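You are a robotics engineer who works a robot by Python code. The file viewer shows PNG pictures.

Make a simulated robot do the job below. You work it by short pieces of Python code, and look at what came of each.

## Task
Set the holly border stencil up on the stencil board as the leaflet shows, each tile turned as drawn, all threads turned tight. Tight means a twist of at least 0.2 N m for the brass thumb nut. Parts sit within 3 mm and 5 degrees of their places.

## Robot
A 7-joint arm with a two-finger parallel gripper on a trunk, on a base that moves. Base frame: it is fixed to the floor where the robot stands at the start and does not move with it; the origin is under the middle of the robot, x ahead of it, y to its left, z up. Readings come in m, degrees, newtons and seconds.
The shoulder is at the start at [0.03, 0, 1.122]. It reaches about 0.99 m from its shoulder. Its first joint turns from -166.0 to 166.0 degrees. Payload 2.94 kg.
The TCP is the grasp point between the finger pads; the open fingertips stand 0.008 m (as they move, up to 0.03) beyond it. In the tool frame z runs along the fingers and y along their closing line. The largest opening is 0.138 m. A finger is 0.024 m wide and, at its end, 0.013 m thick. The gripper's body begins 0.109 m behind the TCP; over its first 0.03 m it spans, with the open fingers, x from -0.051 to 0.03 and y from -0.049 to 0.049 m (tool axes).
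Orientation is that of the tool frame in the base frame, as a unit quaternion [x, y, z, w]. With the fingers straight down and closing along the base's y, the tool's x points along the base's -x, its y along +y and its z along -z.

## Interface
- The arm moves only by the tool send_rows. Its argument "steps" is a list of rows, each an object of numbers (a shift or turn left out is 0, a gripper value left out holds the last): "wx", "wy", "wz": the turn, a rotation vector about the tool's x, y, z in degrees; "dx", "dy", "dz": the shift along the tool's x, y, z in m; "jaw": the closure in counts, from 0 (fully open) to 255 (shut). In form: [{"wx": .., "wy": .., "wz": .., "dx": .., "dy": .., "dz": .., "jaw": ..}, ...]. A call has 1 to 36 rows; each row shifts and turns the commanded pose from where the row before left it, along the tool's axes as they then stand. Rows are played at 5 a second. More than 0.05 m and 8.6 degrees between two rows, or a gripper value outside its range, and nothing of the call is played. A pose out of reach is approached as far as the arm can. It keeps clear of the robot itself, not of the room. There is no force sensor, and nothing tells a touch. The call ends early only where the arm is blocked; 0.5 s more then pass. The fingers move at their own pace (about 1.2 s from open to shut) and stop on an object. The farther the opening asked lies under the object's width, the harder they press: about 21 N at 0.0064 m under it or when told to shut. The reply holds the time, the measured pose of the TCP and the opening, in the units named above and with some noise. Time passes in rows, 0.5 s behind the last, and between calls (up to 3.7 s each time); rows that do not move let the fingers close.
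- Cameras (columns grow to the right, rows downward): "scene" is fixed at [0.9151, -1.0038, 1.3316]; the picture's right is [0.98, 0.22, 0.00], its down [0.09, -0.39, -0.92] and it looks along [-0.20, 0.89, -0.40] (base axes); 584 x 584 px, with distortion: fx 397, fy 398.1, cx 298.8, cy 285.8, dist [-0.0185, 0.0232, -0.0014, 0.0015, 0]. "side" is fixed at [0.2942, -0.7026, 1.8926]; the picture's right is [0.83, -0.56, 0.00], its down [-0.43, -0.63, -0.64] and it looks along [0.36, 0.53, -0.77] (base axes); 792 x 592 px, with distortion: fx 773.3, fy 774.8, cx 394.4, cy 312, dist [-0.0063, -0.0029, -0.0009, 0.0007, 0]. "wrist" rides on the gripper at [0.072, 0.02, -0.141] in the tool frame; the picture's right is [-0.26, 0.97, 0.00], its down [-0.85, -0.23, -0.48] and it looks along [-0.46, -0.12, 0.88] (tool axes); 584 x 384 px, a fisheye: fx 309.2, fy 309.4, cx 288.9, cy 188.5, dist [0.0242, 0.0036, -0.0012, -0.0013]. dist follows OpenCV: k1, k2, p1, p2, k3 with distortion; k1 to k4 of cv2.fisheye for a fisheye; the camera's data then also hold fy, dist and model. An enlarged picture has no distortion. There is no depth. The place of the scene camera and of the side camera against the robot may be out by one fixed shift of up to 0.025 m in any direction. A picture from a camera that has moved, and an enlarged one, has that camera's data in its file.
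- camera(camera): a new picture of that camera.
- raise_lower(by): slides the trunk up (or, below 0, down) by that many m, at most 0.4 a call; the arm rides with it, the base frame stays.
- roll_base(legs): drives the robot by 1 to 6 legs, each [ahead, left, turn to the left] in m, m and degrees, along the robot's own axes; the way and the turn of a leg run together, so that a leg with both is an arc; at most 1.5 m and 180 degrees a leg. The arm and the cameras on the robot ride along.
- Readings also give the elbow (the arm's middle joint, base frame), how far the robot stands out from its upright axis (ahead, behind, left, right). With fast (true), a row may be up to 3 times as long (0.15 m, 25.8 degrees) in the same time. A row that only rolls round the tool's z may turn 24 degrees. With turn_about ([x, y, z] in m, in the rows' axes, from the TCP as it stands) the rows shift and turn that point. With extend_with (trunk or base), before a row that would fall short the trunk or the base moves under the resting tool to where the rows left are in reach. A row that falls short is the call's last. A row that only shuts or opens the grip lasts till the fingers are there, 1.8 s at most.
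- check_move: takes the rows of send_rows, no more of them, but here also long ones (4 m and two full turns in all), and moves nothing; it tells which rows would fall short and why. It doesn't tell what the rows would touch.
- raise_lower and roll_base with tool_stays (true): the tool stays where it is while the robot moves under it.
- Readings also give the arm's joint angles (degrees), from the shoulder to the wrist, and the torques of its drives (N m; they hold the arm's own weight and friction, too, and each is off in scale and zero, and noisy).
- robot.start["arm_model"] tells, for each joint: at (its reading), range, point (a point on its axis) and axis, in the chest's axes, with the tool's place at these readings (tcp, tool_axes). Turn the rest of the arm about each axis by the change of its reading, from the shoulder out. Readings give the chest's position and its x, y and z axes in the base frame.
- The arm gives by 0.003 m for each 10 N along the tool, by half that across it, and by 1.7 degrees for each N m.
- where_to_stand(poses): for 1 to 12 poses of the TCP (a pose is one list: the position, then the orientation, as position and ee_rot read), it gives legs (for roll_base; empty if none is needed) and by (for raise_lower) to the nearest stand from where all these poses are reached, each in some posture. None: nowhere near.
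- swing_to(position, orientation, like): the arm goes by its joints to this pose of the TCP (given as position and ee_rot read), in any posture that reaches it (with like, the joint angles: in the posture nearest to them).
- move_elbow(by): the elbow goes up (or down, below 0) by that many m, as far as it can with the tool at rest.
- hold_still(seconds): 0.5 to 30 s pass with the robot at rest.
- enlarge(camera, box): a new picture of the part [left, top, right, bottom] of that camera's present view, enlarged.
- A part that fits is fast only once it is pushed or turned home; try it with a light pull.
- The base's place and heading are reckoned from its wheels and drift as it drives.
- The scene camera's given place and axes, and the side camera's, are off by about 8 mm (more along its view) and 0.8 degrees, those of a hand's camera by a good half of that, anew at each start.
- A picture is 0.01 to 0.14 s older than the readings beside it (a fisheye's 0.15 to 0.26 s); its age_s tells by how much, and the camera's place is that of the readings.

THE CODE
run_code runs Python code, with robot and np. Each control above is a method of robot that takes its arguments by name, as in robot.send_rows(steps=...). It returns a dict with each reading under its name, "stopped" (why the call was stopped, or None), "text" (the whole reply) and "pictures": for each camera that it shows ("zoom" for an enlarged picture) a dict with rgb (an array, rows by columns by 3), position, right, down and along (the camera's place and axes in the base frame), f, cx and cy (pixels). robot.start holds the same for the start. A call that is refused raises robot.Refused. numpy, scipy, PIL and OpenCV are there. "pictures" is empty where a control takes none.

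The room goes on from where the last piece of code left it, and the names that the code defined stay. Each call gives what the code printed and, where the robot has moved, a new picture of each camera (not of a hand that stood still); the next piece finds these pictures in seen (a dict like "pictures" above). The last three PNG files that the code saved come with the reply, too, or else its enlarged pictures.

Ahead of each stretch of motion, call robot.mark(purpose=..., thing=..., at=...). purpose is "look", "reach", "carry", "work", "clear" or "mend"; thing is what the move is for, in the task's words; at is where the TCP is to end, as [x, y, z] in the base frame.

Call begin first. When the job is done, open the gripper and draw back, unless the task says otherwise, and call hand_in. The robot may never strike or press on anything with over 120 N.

Request:
begin()

```text
The code runs in /workdir/runs/start0.
time: 0.0
position: [0.2132, -0.2697, 1.1131]
ee_rot: [0.001, 1.0, -0.001, 0.0]
finger_gap: 0.1378
joint angles: [35.1, -8.0, -18.9, 119.3, -2.8, 68.3, -52.7]
joint torques: [0.35, -6.5, 0.28, -8.96, -0.02, 0.03, -0.01]
elbow: [0.0071, -0.0013, 1.4834]
trunk travel left (down, up): [-0.343, 0.111]
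robot x, y, heading: [0.0008, -0.0011, 0.1]
stands out: [0.283, 0.283, 0.283, 0.361]
chest position: [0.0003, -0.0009, 1.1223]
chest axes: [[1.0, 0.0, 0.0], [0.0, 1.0, 0.0], [0.0, 0.0, 1.0]]
at 0 s; pictures: scene, wrist, side
```

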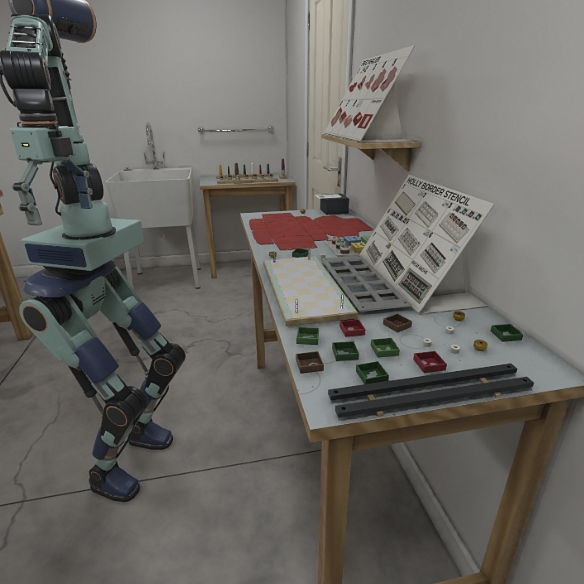

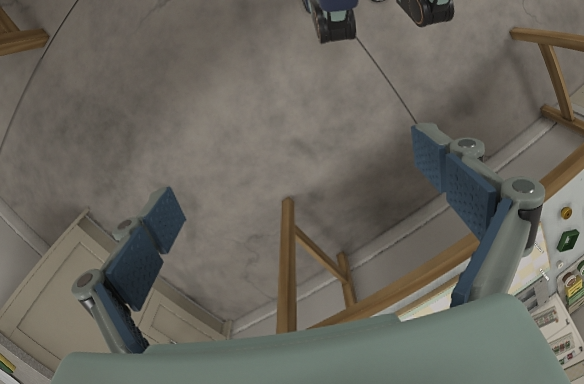

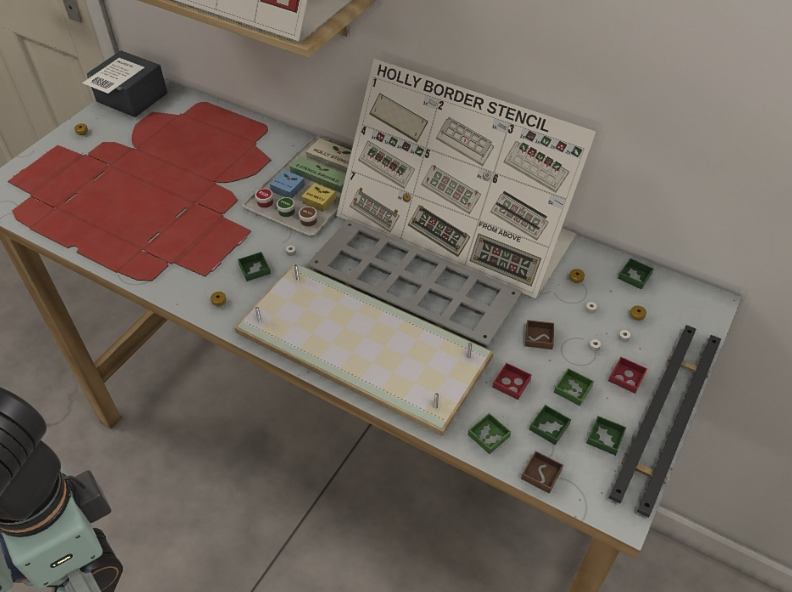

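```python
from PIL import Image
print(robot.start.keys())
print(robot.start['arm_model'])
def save(p,name):
    Image.fromarray(p['rgb']).save(name)
r=robot.enlarge(camera='side',box=[330,50,610,310])
z=r['pictures']['zoom']; print(z['rgb'].shape, {k:v for k,v in z.items() if k!='rgb'}); save(z,'a.png')
print(r['text'])
r=robot.enlarge(camera='scene',box=[350,165,505,320])
z=r['pictures']['zoom']; save(z,'b.png')
for k,v in robot.start['pictures'].items(): print(k,{a:b for a,b in v.items() if a!='rgb'})
```

```text
dict_keys(['stopped', 'text', 'time', 'position', 'ee_rot', 'finger_gap', 'joint angles', 'joint torques', 'elbow', 'trunk travel left (down, up)', 'robot x, y, heading', 'stands out', 'chest position', 'chest axes', 'pictures', 'arm_model'])
{'at': [35.06, -8.05, -18.88, 119.33, -2.8, 68.28, -52.74], 'range': [[-164.0, 164.0], [-84.0, 118.0], [-147.0, 147.0], [2.0, 147.0], [-164.0, 164.0], [-115.0, 115.0], [-172.0, 172.0]], 'point': [[0.03, 0.0, -0.14], [0.03, 0.0, 0.0], [0.0176, 0.0087, 0.1069], [0.0086, 0.0015, 0.361], [0.078, -0.0924, 0.3513], [0.2119, -0.2684, 0.2634], [0.2119, -0.2684, 0.1934]], 'axis': [[0.0, 0.0, -1.0], [0.5744, 0.8186, 0.0], [-0.1146, 0.0804, 0.9901], [0.8057, 0.5906, 0.0453], [0.5628, -0.7394, -0.3695], [0.7957, 0.6056, 0.0], [0.0003, -0.0004, -1.0]], 'slides': [False, False, False, False, False, False, False], 'tcp': [0.212, -0.2685, -0.0086], 'tool_axes': [[-1.0, -0.0002, -0.0003], [-0.0002, 1.0, -0.0004], [0.0003, -0.0004, -1.0]]}
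(588, 792, 3) {'position': array([ 0.2942, -0.7026,  1.8926]), 'right': array([ 0.8253, -0.5647,  0.    ]), 'down': array([-0.4327, -0.6323, -0.6427]), 'along': array([ 0.3629,  0.5304, -0.7661]), 'f': 1750.5, 'cx': 224.9, 'cy': 591.9, 'age_s': 0.086}
2.26 times; it has an f, cx and cy of its own
scene {'position': array([ 0.9151, -1.0038,  1.3316]), 'right': array([0.9752, 0.2211, 0.    ]), 'down': array([ 0.089 , -0.3927, -0.9153]), 'along': array([-0.2024,  0.8927, -0.4027]), 'f': 397.0, 'cx': 298.8, 'cy': 285.8, 'fy': 398.1, 'dist': array([-0.0185,  0.0232, -0.0014,  0.0015,  0.    ]), 'model': 'radial', 'age_s': 0.089}
wrist {'position': array([ 0.1402, -0.2483,  1.2557]), 'right': array([ 0.2607,  0.9654, -0.001 ]), 'down': array([ 0.8486, -0.2287,  0.4771]), 'along': array([ 0.4604, -0.1253, -0.8789]), 'f': 309.2, 'cx': 288.9, 'cy': 188.5, 'fy': 309.4, 'dist': array([ 0.0242,  0.0036, -0.0012, -0.0013]), 'model': 'fisheye', 'age_s': 0.198}
side {'position': array([ 0.2942, -0.7026,  1.8926]), 'right': array([ 0.8253, -0.5647,  0.    ]), 'down': array([-0.4327, -0.6323, -0.6427]), 'along': array([ 0.3629,  0.5304, -0.7661]), 'f': 773.3, 'cx': 394.4, 'cy': 312.0, 'fy': 774.8, 'dist': array([-0.0063, -0.0029, -0.0009,  0.0007,  0.    ]), 'model': 'radial', 'age_s': 0.086}
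at 0 s; pictures: a.png, b.png
```

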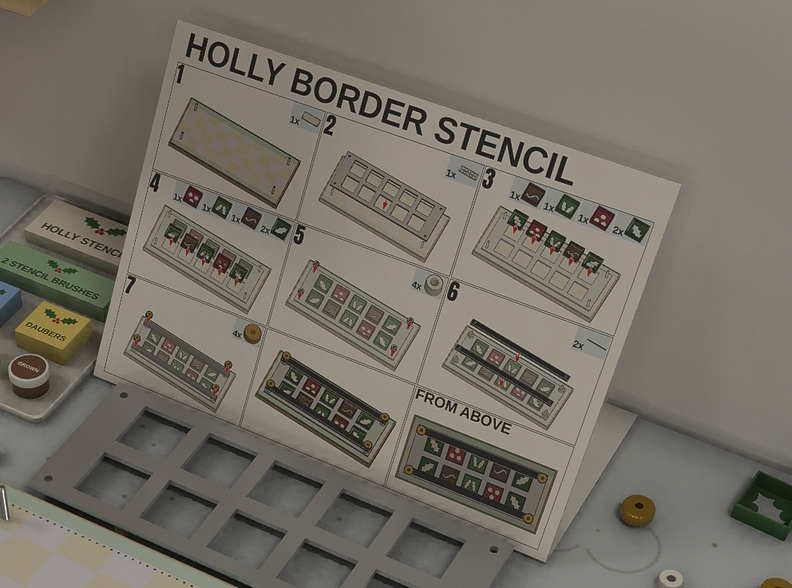

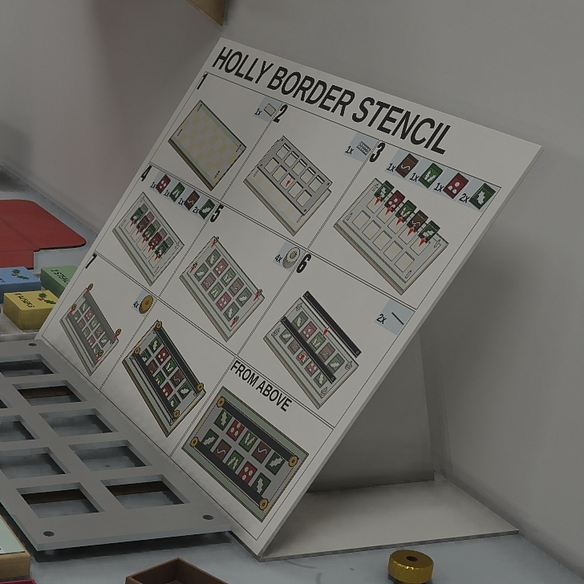

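```python
def zoom(cam,box,name=None):
    r=robot.enlarge(camera=cam,box=[int(b) for b in box])
    z=r['pictures']['zoom']
    if name: save(z,name)
    return z
z1=zoom('side',[455,215,555,290],'a.png')
z2=zoom('side',[490,115,590,195],'b.png')
z3=zoom('side',[350,120,450,195],'c.png')
```

```text
at 0 s; pictures: a.png, b.png, c.png
```

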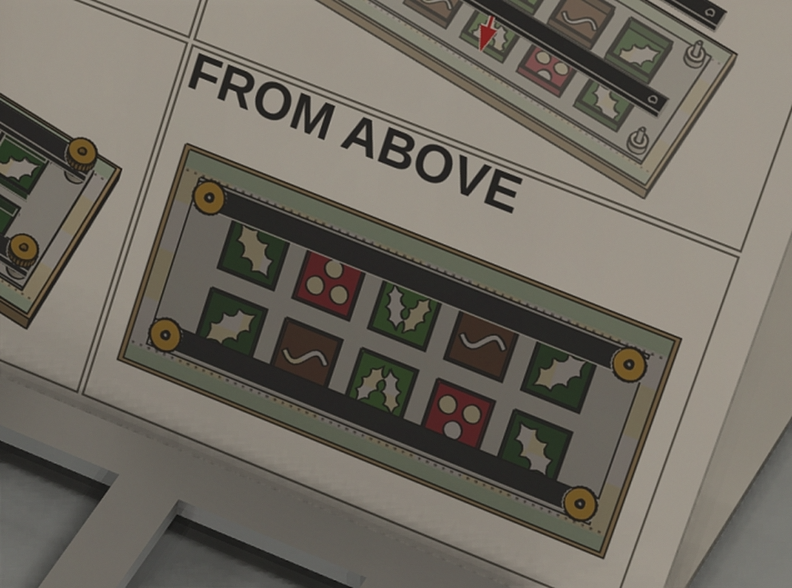

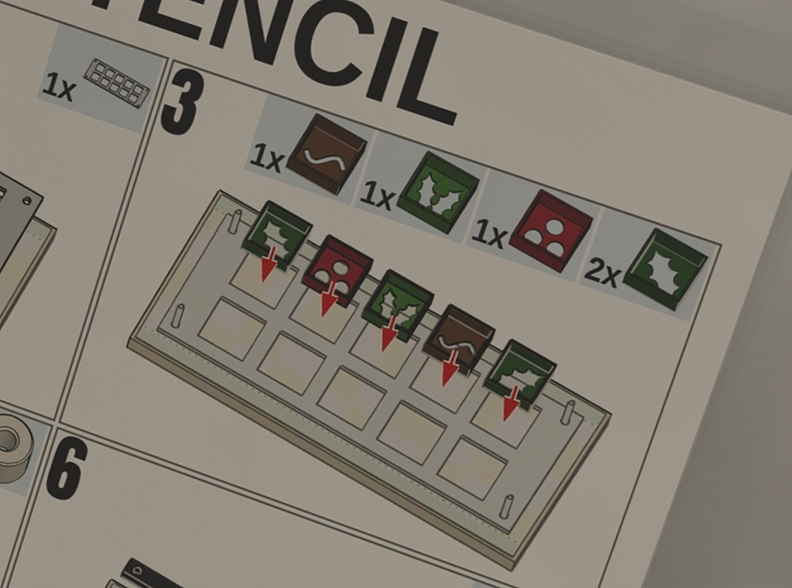

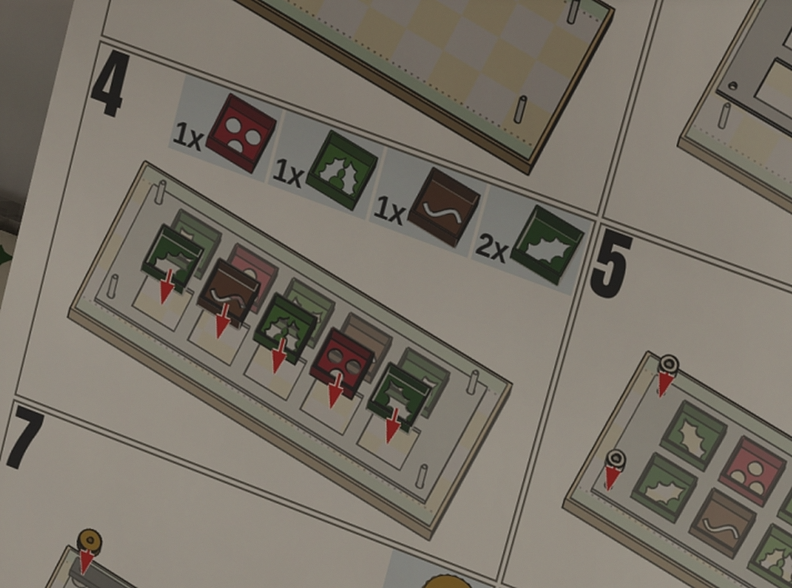

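```python
z4=zoom('side',[410,145,510,220],'a.png')
z5=zoom('side',[475,170,575,245],'b.png')
z6=zoom('side',[335,170,435,245],'c.png')
```

```text
at 0 s; pictures: a.png, b.png, c.png
```

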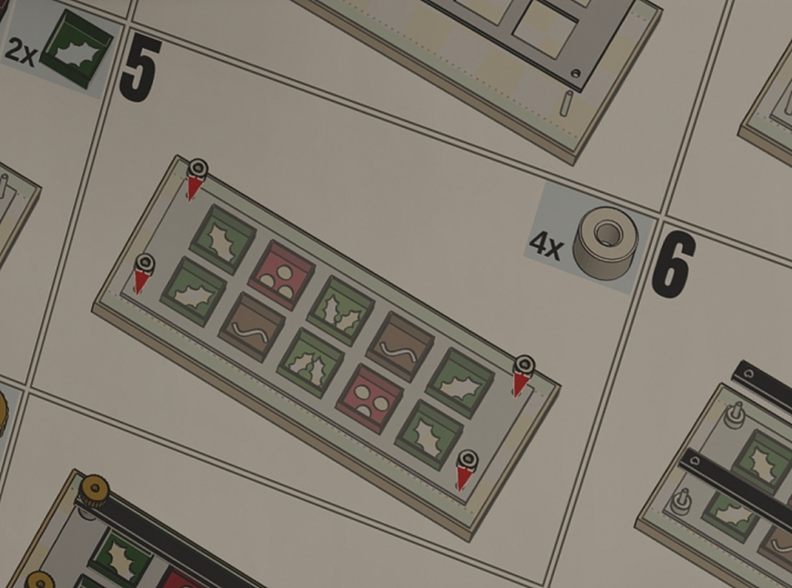

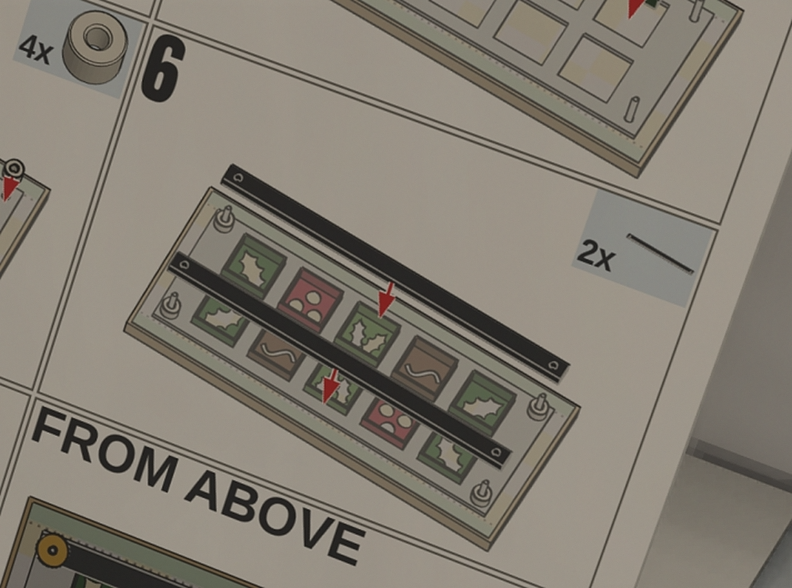

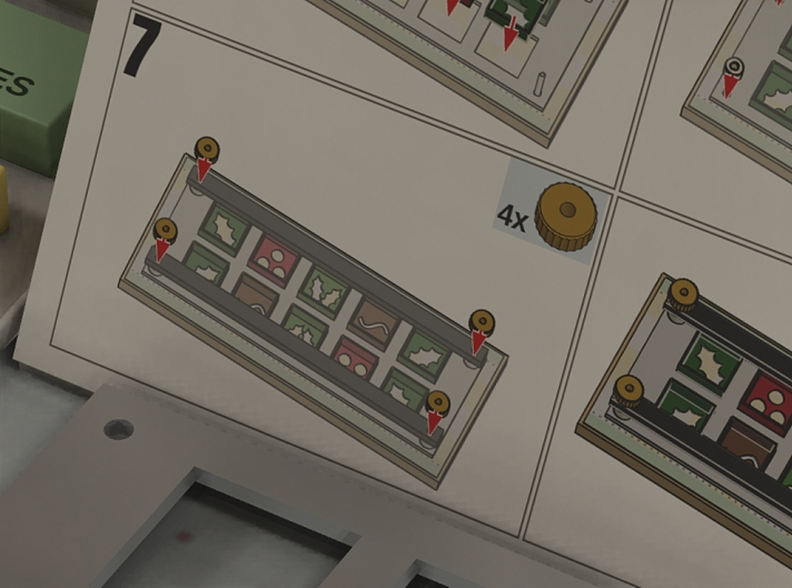

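```python
z7=zoom('side',[360,70,460,145],'a.png')
z8=zoom('side',[420,95,520,170],'b.png')
z9=zoom('side',[395,190,495,265],'c.png')
```

```text
at 0 s; pictures: a.png, b.png, c.png
```

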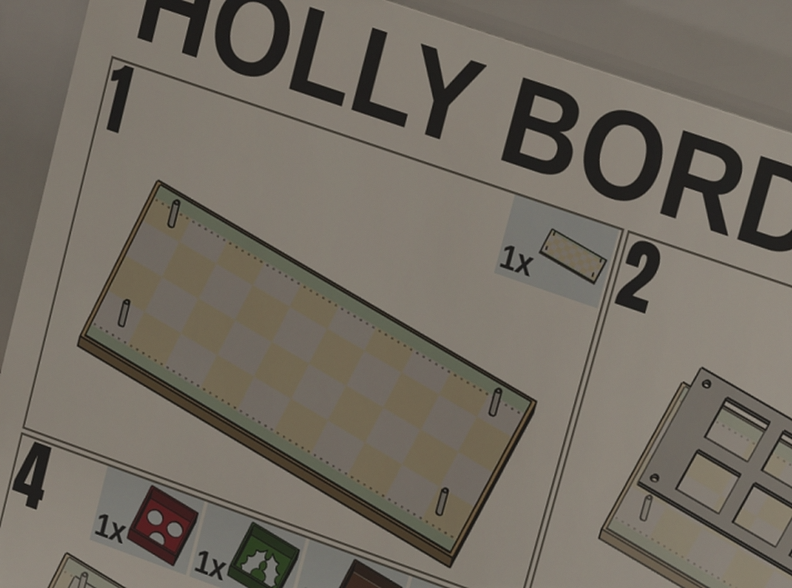

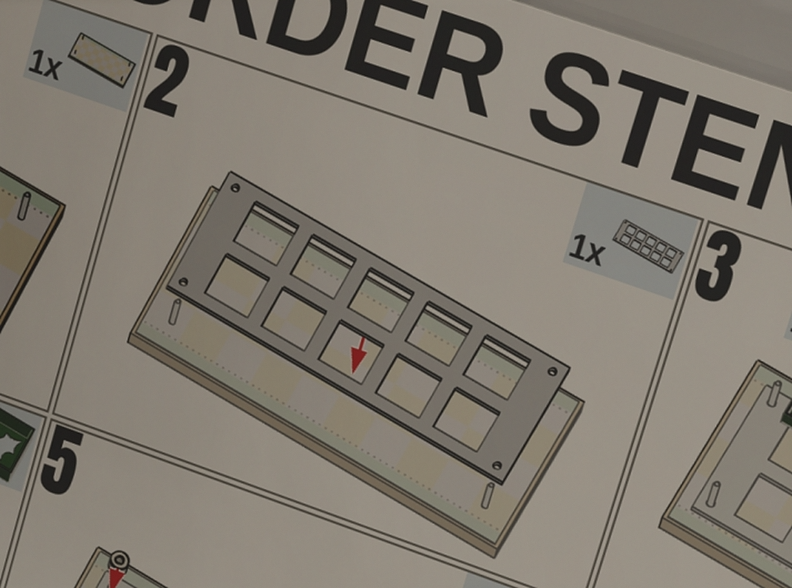

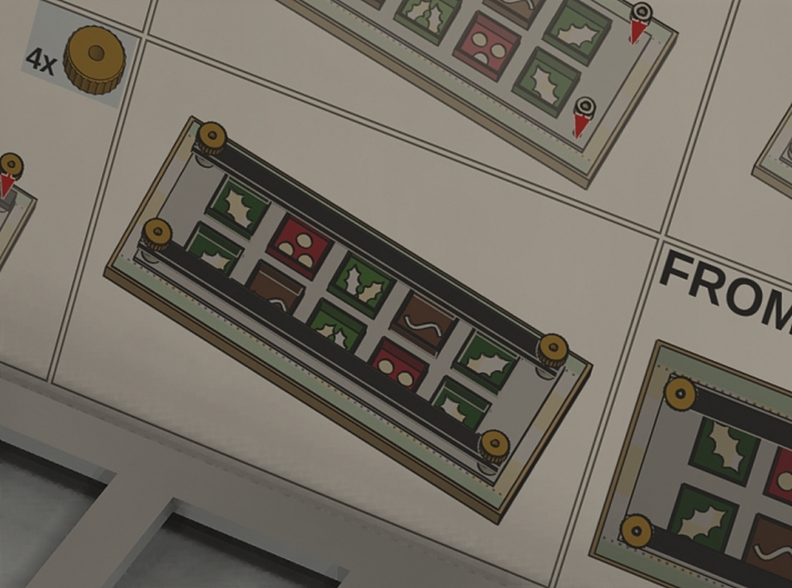

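```python
zA=zoom('side',[450,300,690,500],'a.png')
zB=zoom('side',[200,200,540,450],'b.png')
zC=zoom('scene',[255,235,555,435],'c.png')
```

```text
at 0 s; pictures: a.png, b.png, c.png
```

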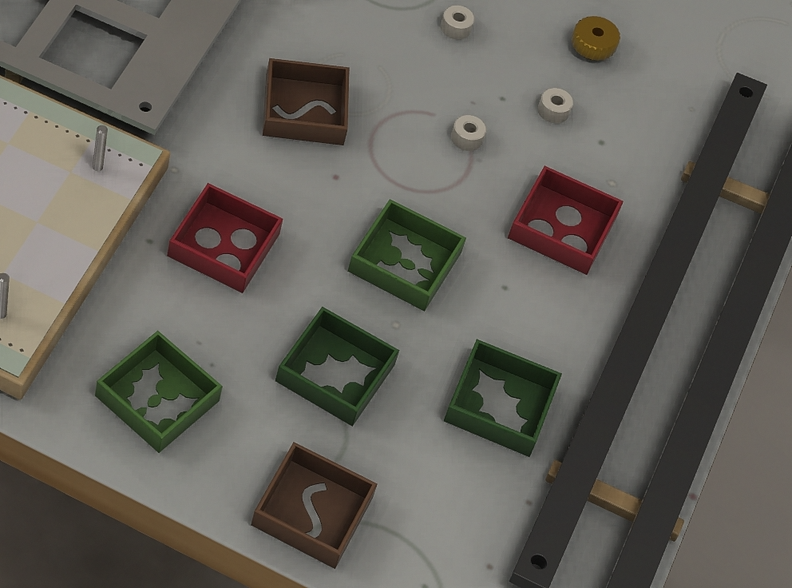

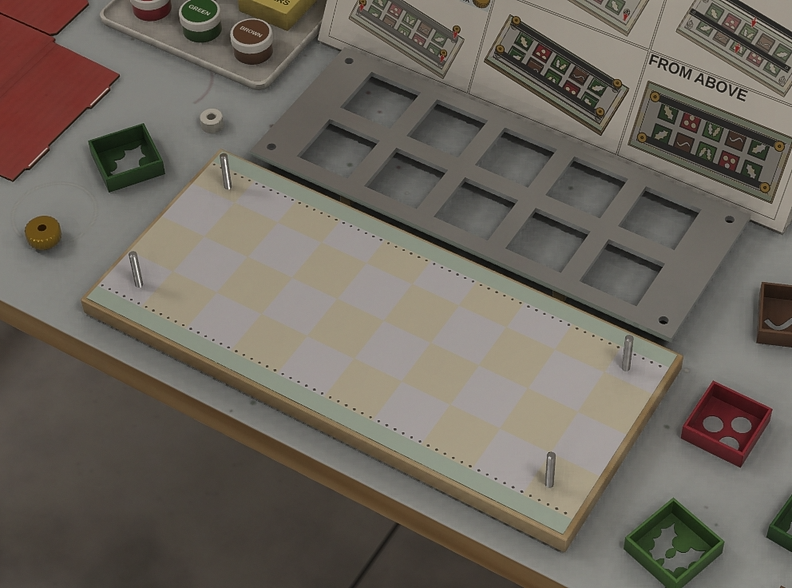

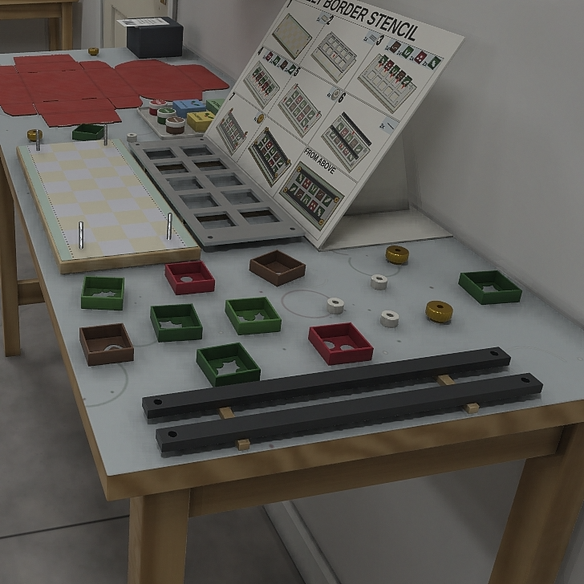

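```python
import cv2
from scipy.spatial.transform import Rotation as Rot
from scipy.optimize import least_squares
np.set_printoptions(precision=4,suppress=True,linewidth=160)
def ray(p,u,v):
    if p.get('model')=='fisheye':
        K=np.array([[p['f'],0,p['cx']],[0,p['fy'],p['cy']],[0,0,1]])
        x,y=cv2.fisheye.undistortPoints(np.array([[[u,v]]],float),K,np.array(p['dist'],float))[0,0]
    elif p.get('model')=='radial':
        K=np.array([[p['f'],0,p['cx']],[0,p['fy'],p['cy']],[0,0,1]])
        x,y=cv2.undistortPoints(np.array([[[u,v]]],float),K,np.array(p['dist'],float))[0,0]
    else:
        x,y=(u-p['cx'])/p['f'],(v-p['cy'])/p['f']
    d=x*np.array(p['right'])+y*np.array(p['down'])+np.array(p['along'])
    return np.array(p['position']),d/np.linalg.norm(d)
def proj(p,X):
    X=np.atleast_2d(np.array(X,float))-p['position']
    c=np.stack([X@p['right'],X@p['down'],X@p['along']],1)
    if p.get('model')=='fisheye':
        r=np.hypot(c[:,0],c[:,1]); th=np.arctan2(r,c[:,2]); k=p['dist']
        td=th*(1+k[0]*th**2+k[1]*th**4+k[2]*th**6+k[3]*th**8)
        s=td/np.maximum(r,1e-12)
        return np.stack([p['f']*s*c[:,0]+p['cx'],p['fy']*s*c[:,1]+p['cy']],1)
    if p.get('model')=='radial':
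        K=np.array([[p['f'],0,p['cx']],[0,p['fy'],p['cy']],[0,0,1]])
        return cv2.projectPoints(c,np.zeros(3),np.zeros(3),K,np.array(p['dist'],float))[0][:,0]
    return np.stack([p['f']*c[:,0]/c[:,2]+p['cx'],p['f']*c[:,1]/c[:,2]+p['cy']],1)
def onz(p,u,v,z):
    o,d=ray(p,u,v); return o+d*(z-o[2])/d[2]
def tri(obs):
    A=np.zeros((3,3));b=np.zeros(3);rs=[]
    for p,u,v in obs:
        o,d=ray(p,u,v); M=np.eye(3)-np.outer(d,d); A+=M;b+=M@o; rs.append((o,M))
    X=np.linalg.solve(A,b)
    return X,[round(float(np.linalg.norm(M@(X-o))),4) for o,M in rs]
for n,a,b in [('spacer1',(zA,458,17),(zC,379,279)),('spacer2',(zA,555,100),(zC,390,315)),('spacer3',(zA,469,128),(zC,335,302)),('nut',(zA,598,32),(zC,439,305)),
 ('stud fr',(zB,551,455),(zC,80,222)),('stud br',(zB,629,338),(zC,169,213)),('stud fl',(zB,132,254),(zC,38,131)),('stud bl',(zB,223,156),(zC,105,125)),
 ('bar1 a',(zA,538,561),(zC,157,402)),('bar1 b',(zA,746,92),(zC,494,353)),('fr hole',(zB,663,320),(zC,211,239)),('fr hole2',(zB,729,219),(zC,293,230)),('board c',(zB,566,537),(zC,61,263)),('board c2',(zB,683,356),(zC,200,248))]:
    print(n,*tri([a,b]))
s1=zoom('side',[430,310,562,409],'a.png')
s2=zoom('scene',[310,270,410,370],'b.png')
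s3=zoom('scene',[255,230,355,330],'c.png')
```

```text
spacer1 [ 1.0672 -0.1794  0.8839] [0.0073, 0.0073]
spacer2 [ 1.0698 -0.2557  0.8833] [0.0073, 0.0073]
spacer3 [ 1.0147 -0.2429  0.8841] [0.0073, 0.0073]
nut [ 1.12   -0.2378  0.8918] [0.0072, 0.0072]
stud fr [ 0.7195 -0.1976  0.9279] [0.0074, 0.0074]
stud br [ 0.82   -0.1514  0.9287] [0.0079, 0.0079]
stud fl [0.5781 0.1078 0.9282] [0.0095, 0.0095]
stud bl [0.6775 0.1516 0.931 ] [0.0096, 0.0096]
bar1 a [ 0.8508 -0.4572  0.8887] [0.006, 0.006]
bar1 b [ 1.1561 -0.3168  0.8914] [0.0065, 0.0065]
fr hole [ 0.8718 -0.1294  0.8881] [0.0079, 0.0079]
fr hole2 [ 0.9722 -0.0832  0.8893] [0.008, 0.008]
board c [ 0.7054 -0.2351  0.8908] [0.0071, 0.0071]
board c2 [ 0.861  -0.1646  0.8921] [0.0078, 0.0078]
at 0 s; pictures: a.png, b.png, c.png
```

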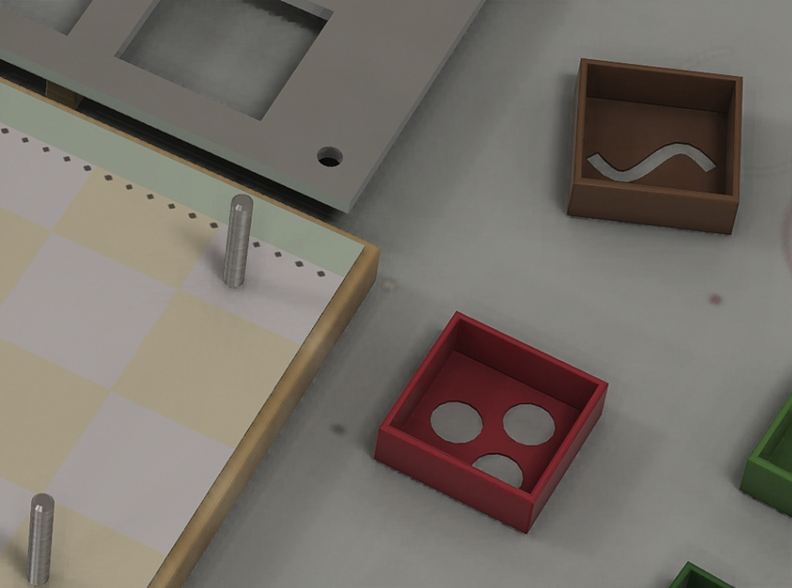

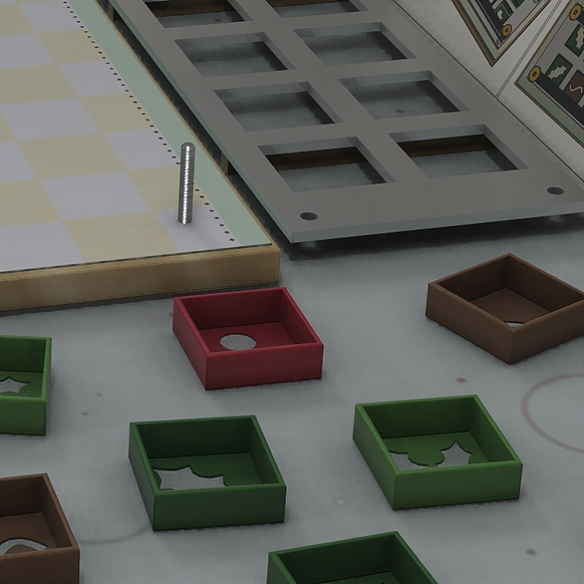

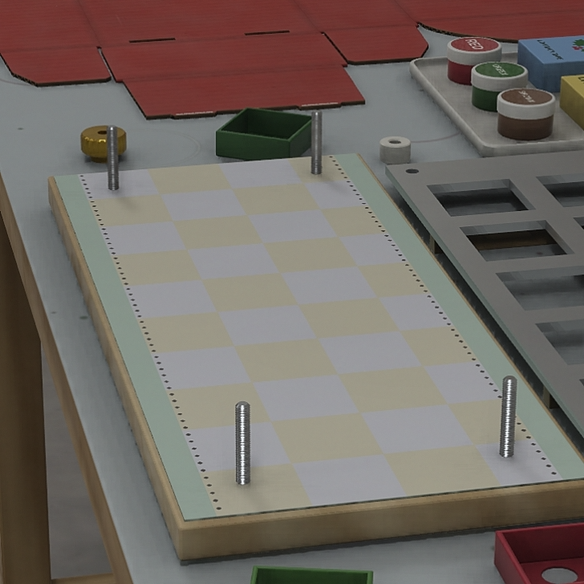

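```python
import pickle,os,time
S0=robot.start['pictures']
def mosaic(cam,box,scale=6):
    # undistorted pinhole mosaic from 6x enlargements
    W,H={'side':(132,98),'scene':(97,97)}[cam]
    zs=[]
    xs=np.arange(box[0],box[2],W-8); ys=np.arange(box[1],box[3],H-8)
    for y in ys:
        for x in xs:
            Wm,Hm=(792,592) if cam=='side' else (584,584)
            x0=min(x,Wm-W);y0=min(y,Hm-H)
            zs.append(zoom(cam,[x0,y0,x0+W,y0+H]))
    f=S0[cam]['f']*scale
    ext=np.array([[(0-z['cx'])/z['f'],(0-z['cy'])/z['f'],(z['rgb'].shape[1]-1-z['cx'])/z['f'],(z['rgb'].shape[0]-1-z['cy'])/z['f']] for z in zs])
    x0,y0=ext[:,0].min(),ext[:,1].min(); x1,y1=ext[:,2].max(),ext[:,3].max()
    w,h=int((x1-x0)*f),int((y1-y0)*f)
    cx,cy=-x0*f,-y0*f
    acc=np.zeros((h,w,3),np.float32); wt=np.zeros((h,w),np.float32)
    for z in zs:
        s=f/z['f']; M=np.array([[s,0,cx-s*z['cx']],[0,s,cy-s*z['cy']]])
        hh,ww=z['rgb'].shape[:2]
        wy=np.minimum(np.arange(hh),np.arange(hh)[::-1]);wx=np.minimum(np.arange(ww),np.arange(ww)[::-1])
        w0=np.minimum(np.minimum(wy[:,None],wx[None,:]),30).astype(np.float32)
        ww_=cv2.warpAffine(w0,M,(w,h))
        acc+=cv2.warpAffine(z['rgb'].astype(np.float32),M,(w,h),flags=cv2.INTER_CUBIC,borderMode=cv2.BORDER_REPLICATE)*ww_[...,None]; wt+=ww_
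    img=np.clip(acc/np.maximum(wt,1e-6)[...,None],0,255).astype(np.uint8)
    p={k:zs[0][k] for k in('position','right','down','along')}; p.update(f=f,cx=cx,cy=cy,rgb=img,cam=cam)
    print(cam,len(zs),img.shape,[z['f'] for z in zs[:3]])
    return p
t=time.time()
MS=mosaic('side',[190,200,740,540]); MC=mosaic('scene',[255,235,545,430])
print(time.time()-t)
save(MS,'a.png'); save(MC,'b.png')
for n,uv in dict(farnut=(81,129),nutL=(218,298),tileL=(254,267),spL=(291,249),tileFar=(635,272),nutB=(576,275),tabFR=(640,550),tabBR=(742,294),tabFL=(0,226),bar2a=(645,507),bar2b=(714,340)).items():
    X=onz(S0['side'],*uv,0.88); a=np.radians(24.7); d=X[:2]-[0.699,-0.022]
    print(n,X,np.array([d@[np.cos(a),np.sin(a)],d@[-np.sin(a),np.cos(a)]]))
```

```text
side 20 (2209, 3619, 3) [4633.8, 4639.7, 4639.7]
scene 12 (1653, 1977, 3) [2387.6, 2387.6, 2381.5]
56.0785493850708
farnut [0.5086 0.7964 0.88  ] [0.169  0.8231]
nutL [0.5388 0.1975 0.88  ] [-0.0538  0.2664]
tileL [0.625  0.2279 0.88  ] [0.0372 0.258 ]
spL [0.7023 0.2298 0.88  ] [0.1082 0.2274]
tileFar [ 1.1811 -0.1675  0.88  ] [ 0.3771 -0.3337]
nutB [ 1.0891 -0.1133  0.88  ] [ 0.3162 -0.246 ]
tabFR [ 0.8111 -0.5385  0.88  ] [-0.1139 -0.5161]
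tabBR [ 1.297  -0.3103  0.88  ] [ 0.4228 -0.5118]
tabFL [0.2779 0.5938 0.88  ] [-0.1253  0.7354]
bar2a [ 0.8631 -0.4977  0.88  ] [-0.0497 -0.5007]
bar2b [ 1.1772 -0.3512  0.88  ] [ 0.2969 -0.4989]
at 0 s; pictures: b.png
```

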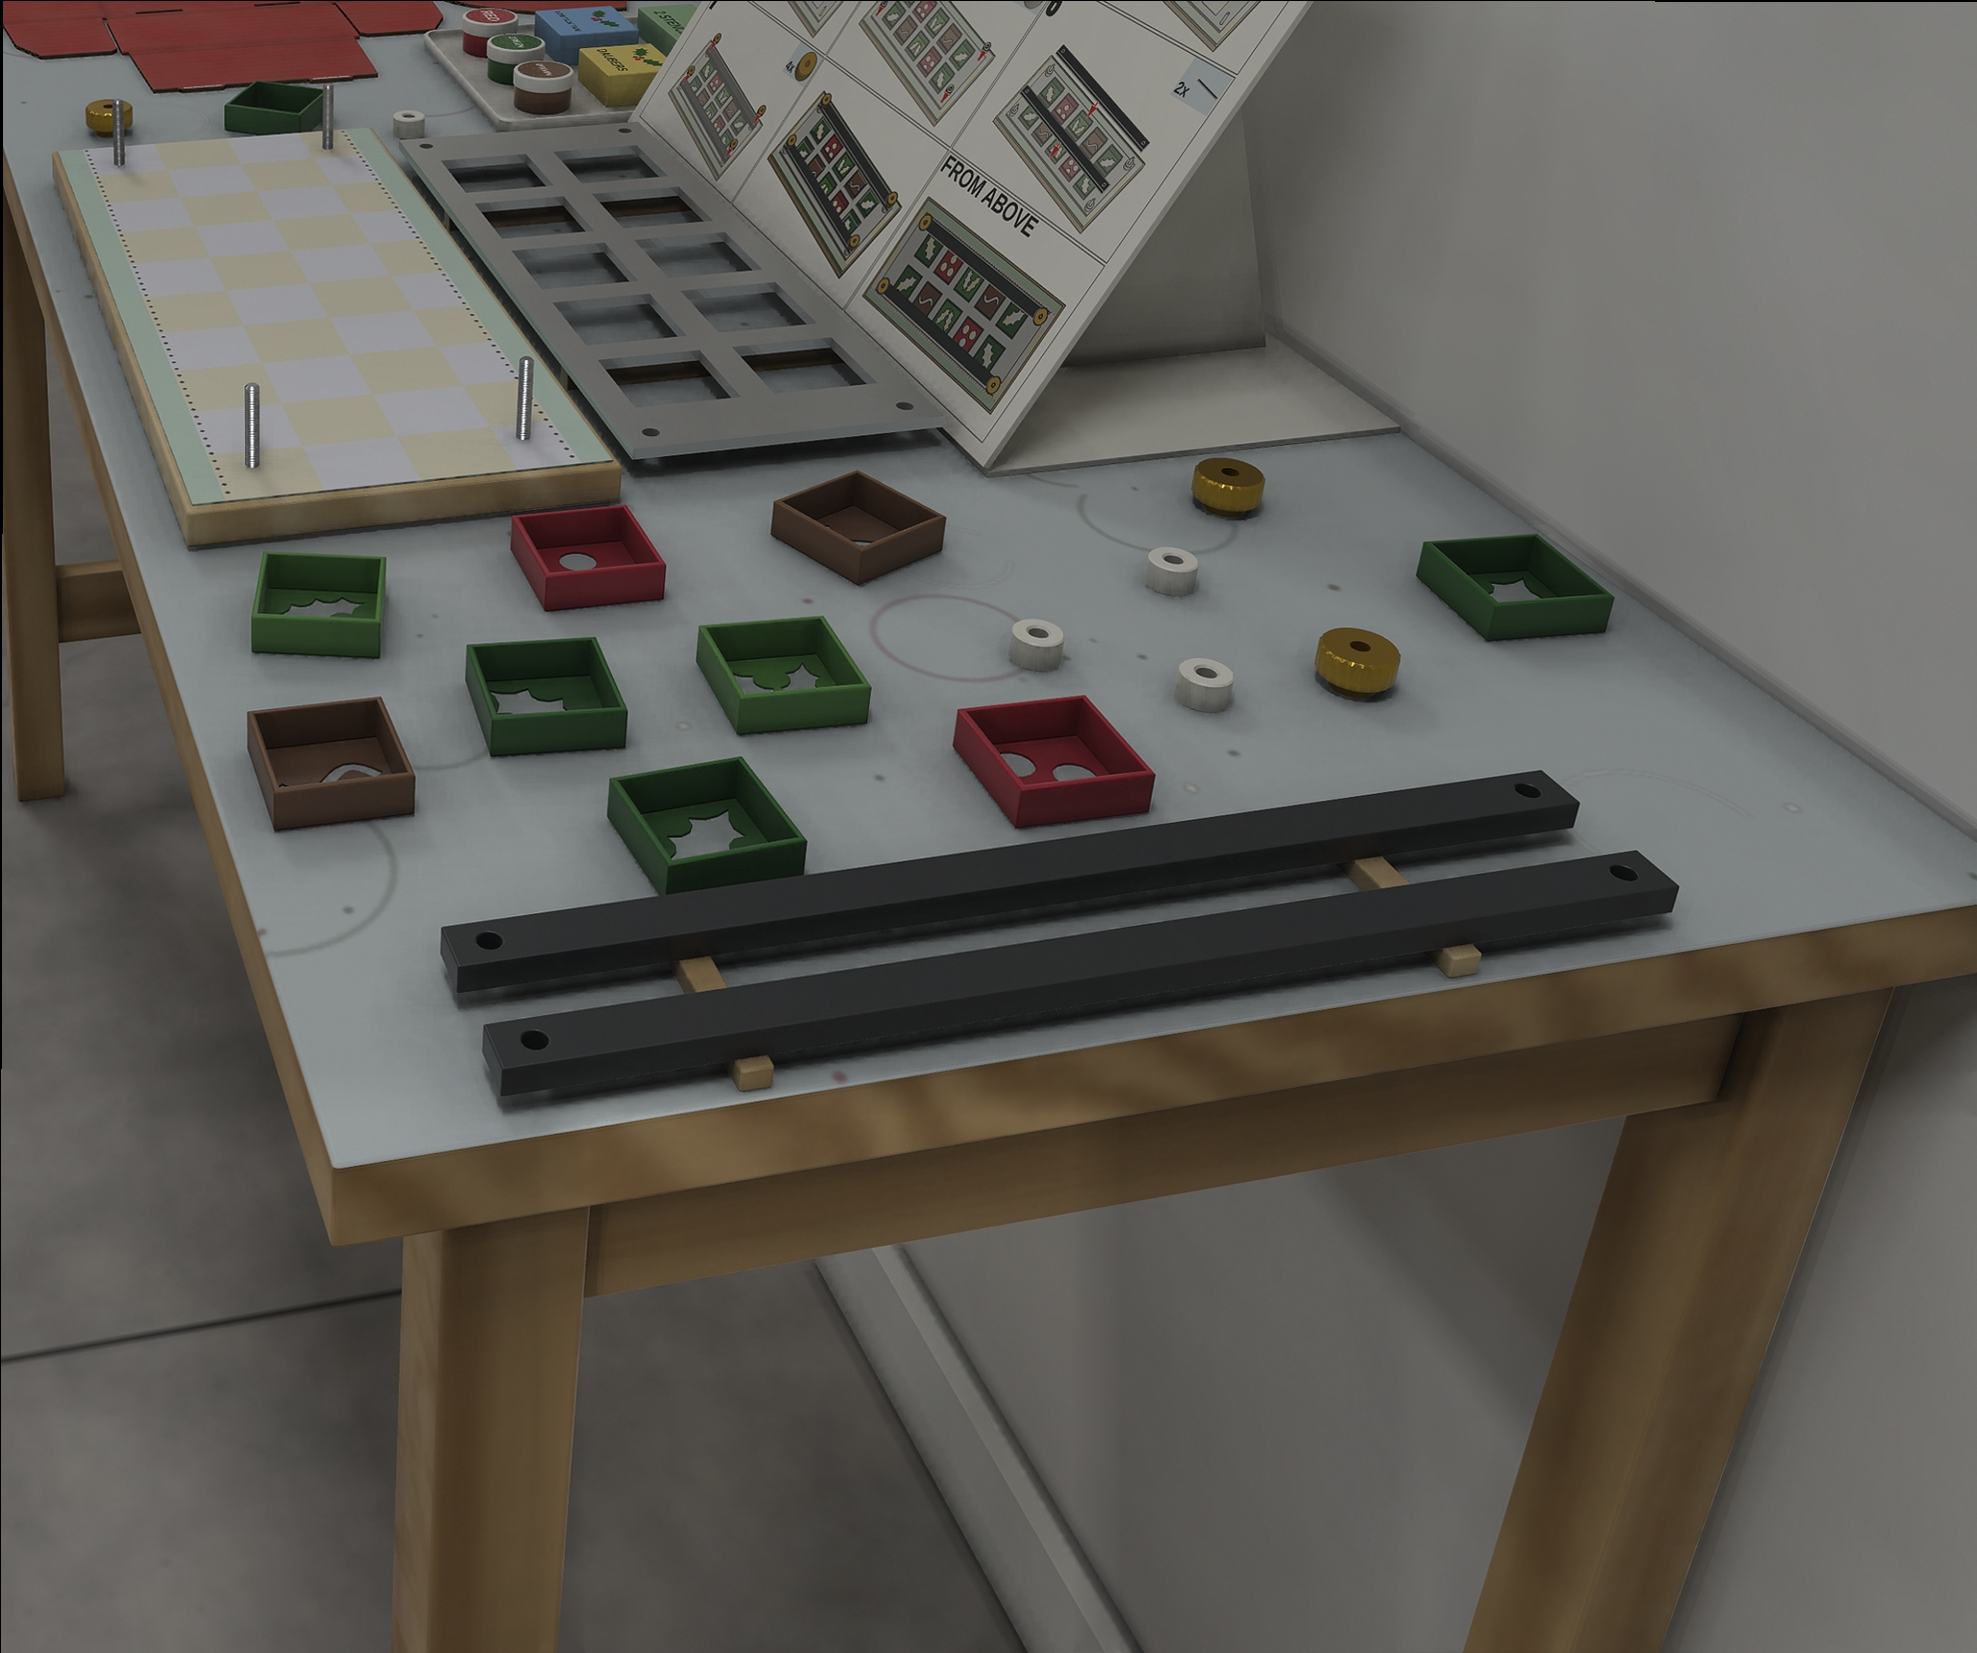

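```python
def crop(p,box,name=None,s=1):
    x0,y0,x1,y1=[int(b) for b in box]
    x0=max(x0,0);y0=max(y0,0)
    im=p['rgb'][y0:y1,x0:x1]
    q={k:v for k,v in p.items() if k!='rgb'}
    if s!=1: im=cv2.resize(im,None,fx=s,fy=s,interpolation=cv2.INTER_CUBIC if s>1 else cv2.INTER_AREA)
    q.update(rgb=im,f=p['f']*s,cx=(p['cx']-x0+.5)*s-.5,cy=(p['cy']-y0+.5)*s-.5)
    if 'fy' in q: q['fy']=p['fy']*s
    if name: save(q,name)
    return q
cA=crop(MS,[0,0,2000,1500],'a.png'); cB=crop(MS,[1600,200,3400,2000],'b.png')
```

```text
at 0 s; pictures: a.png, b.png
```

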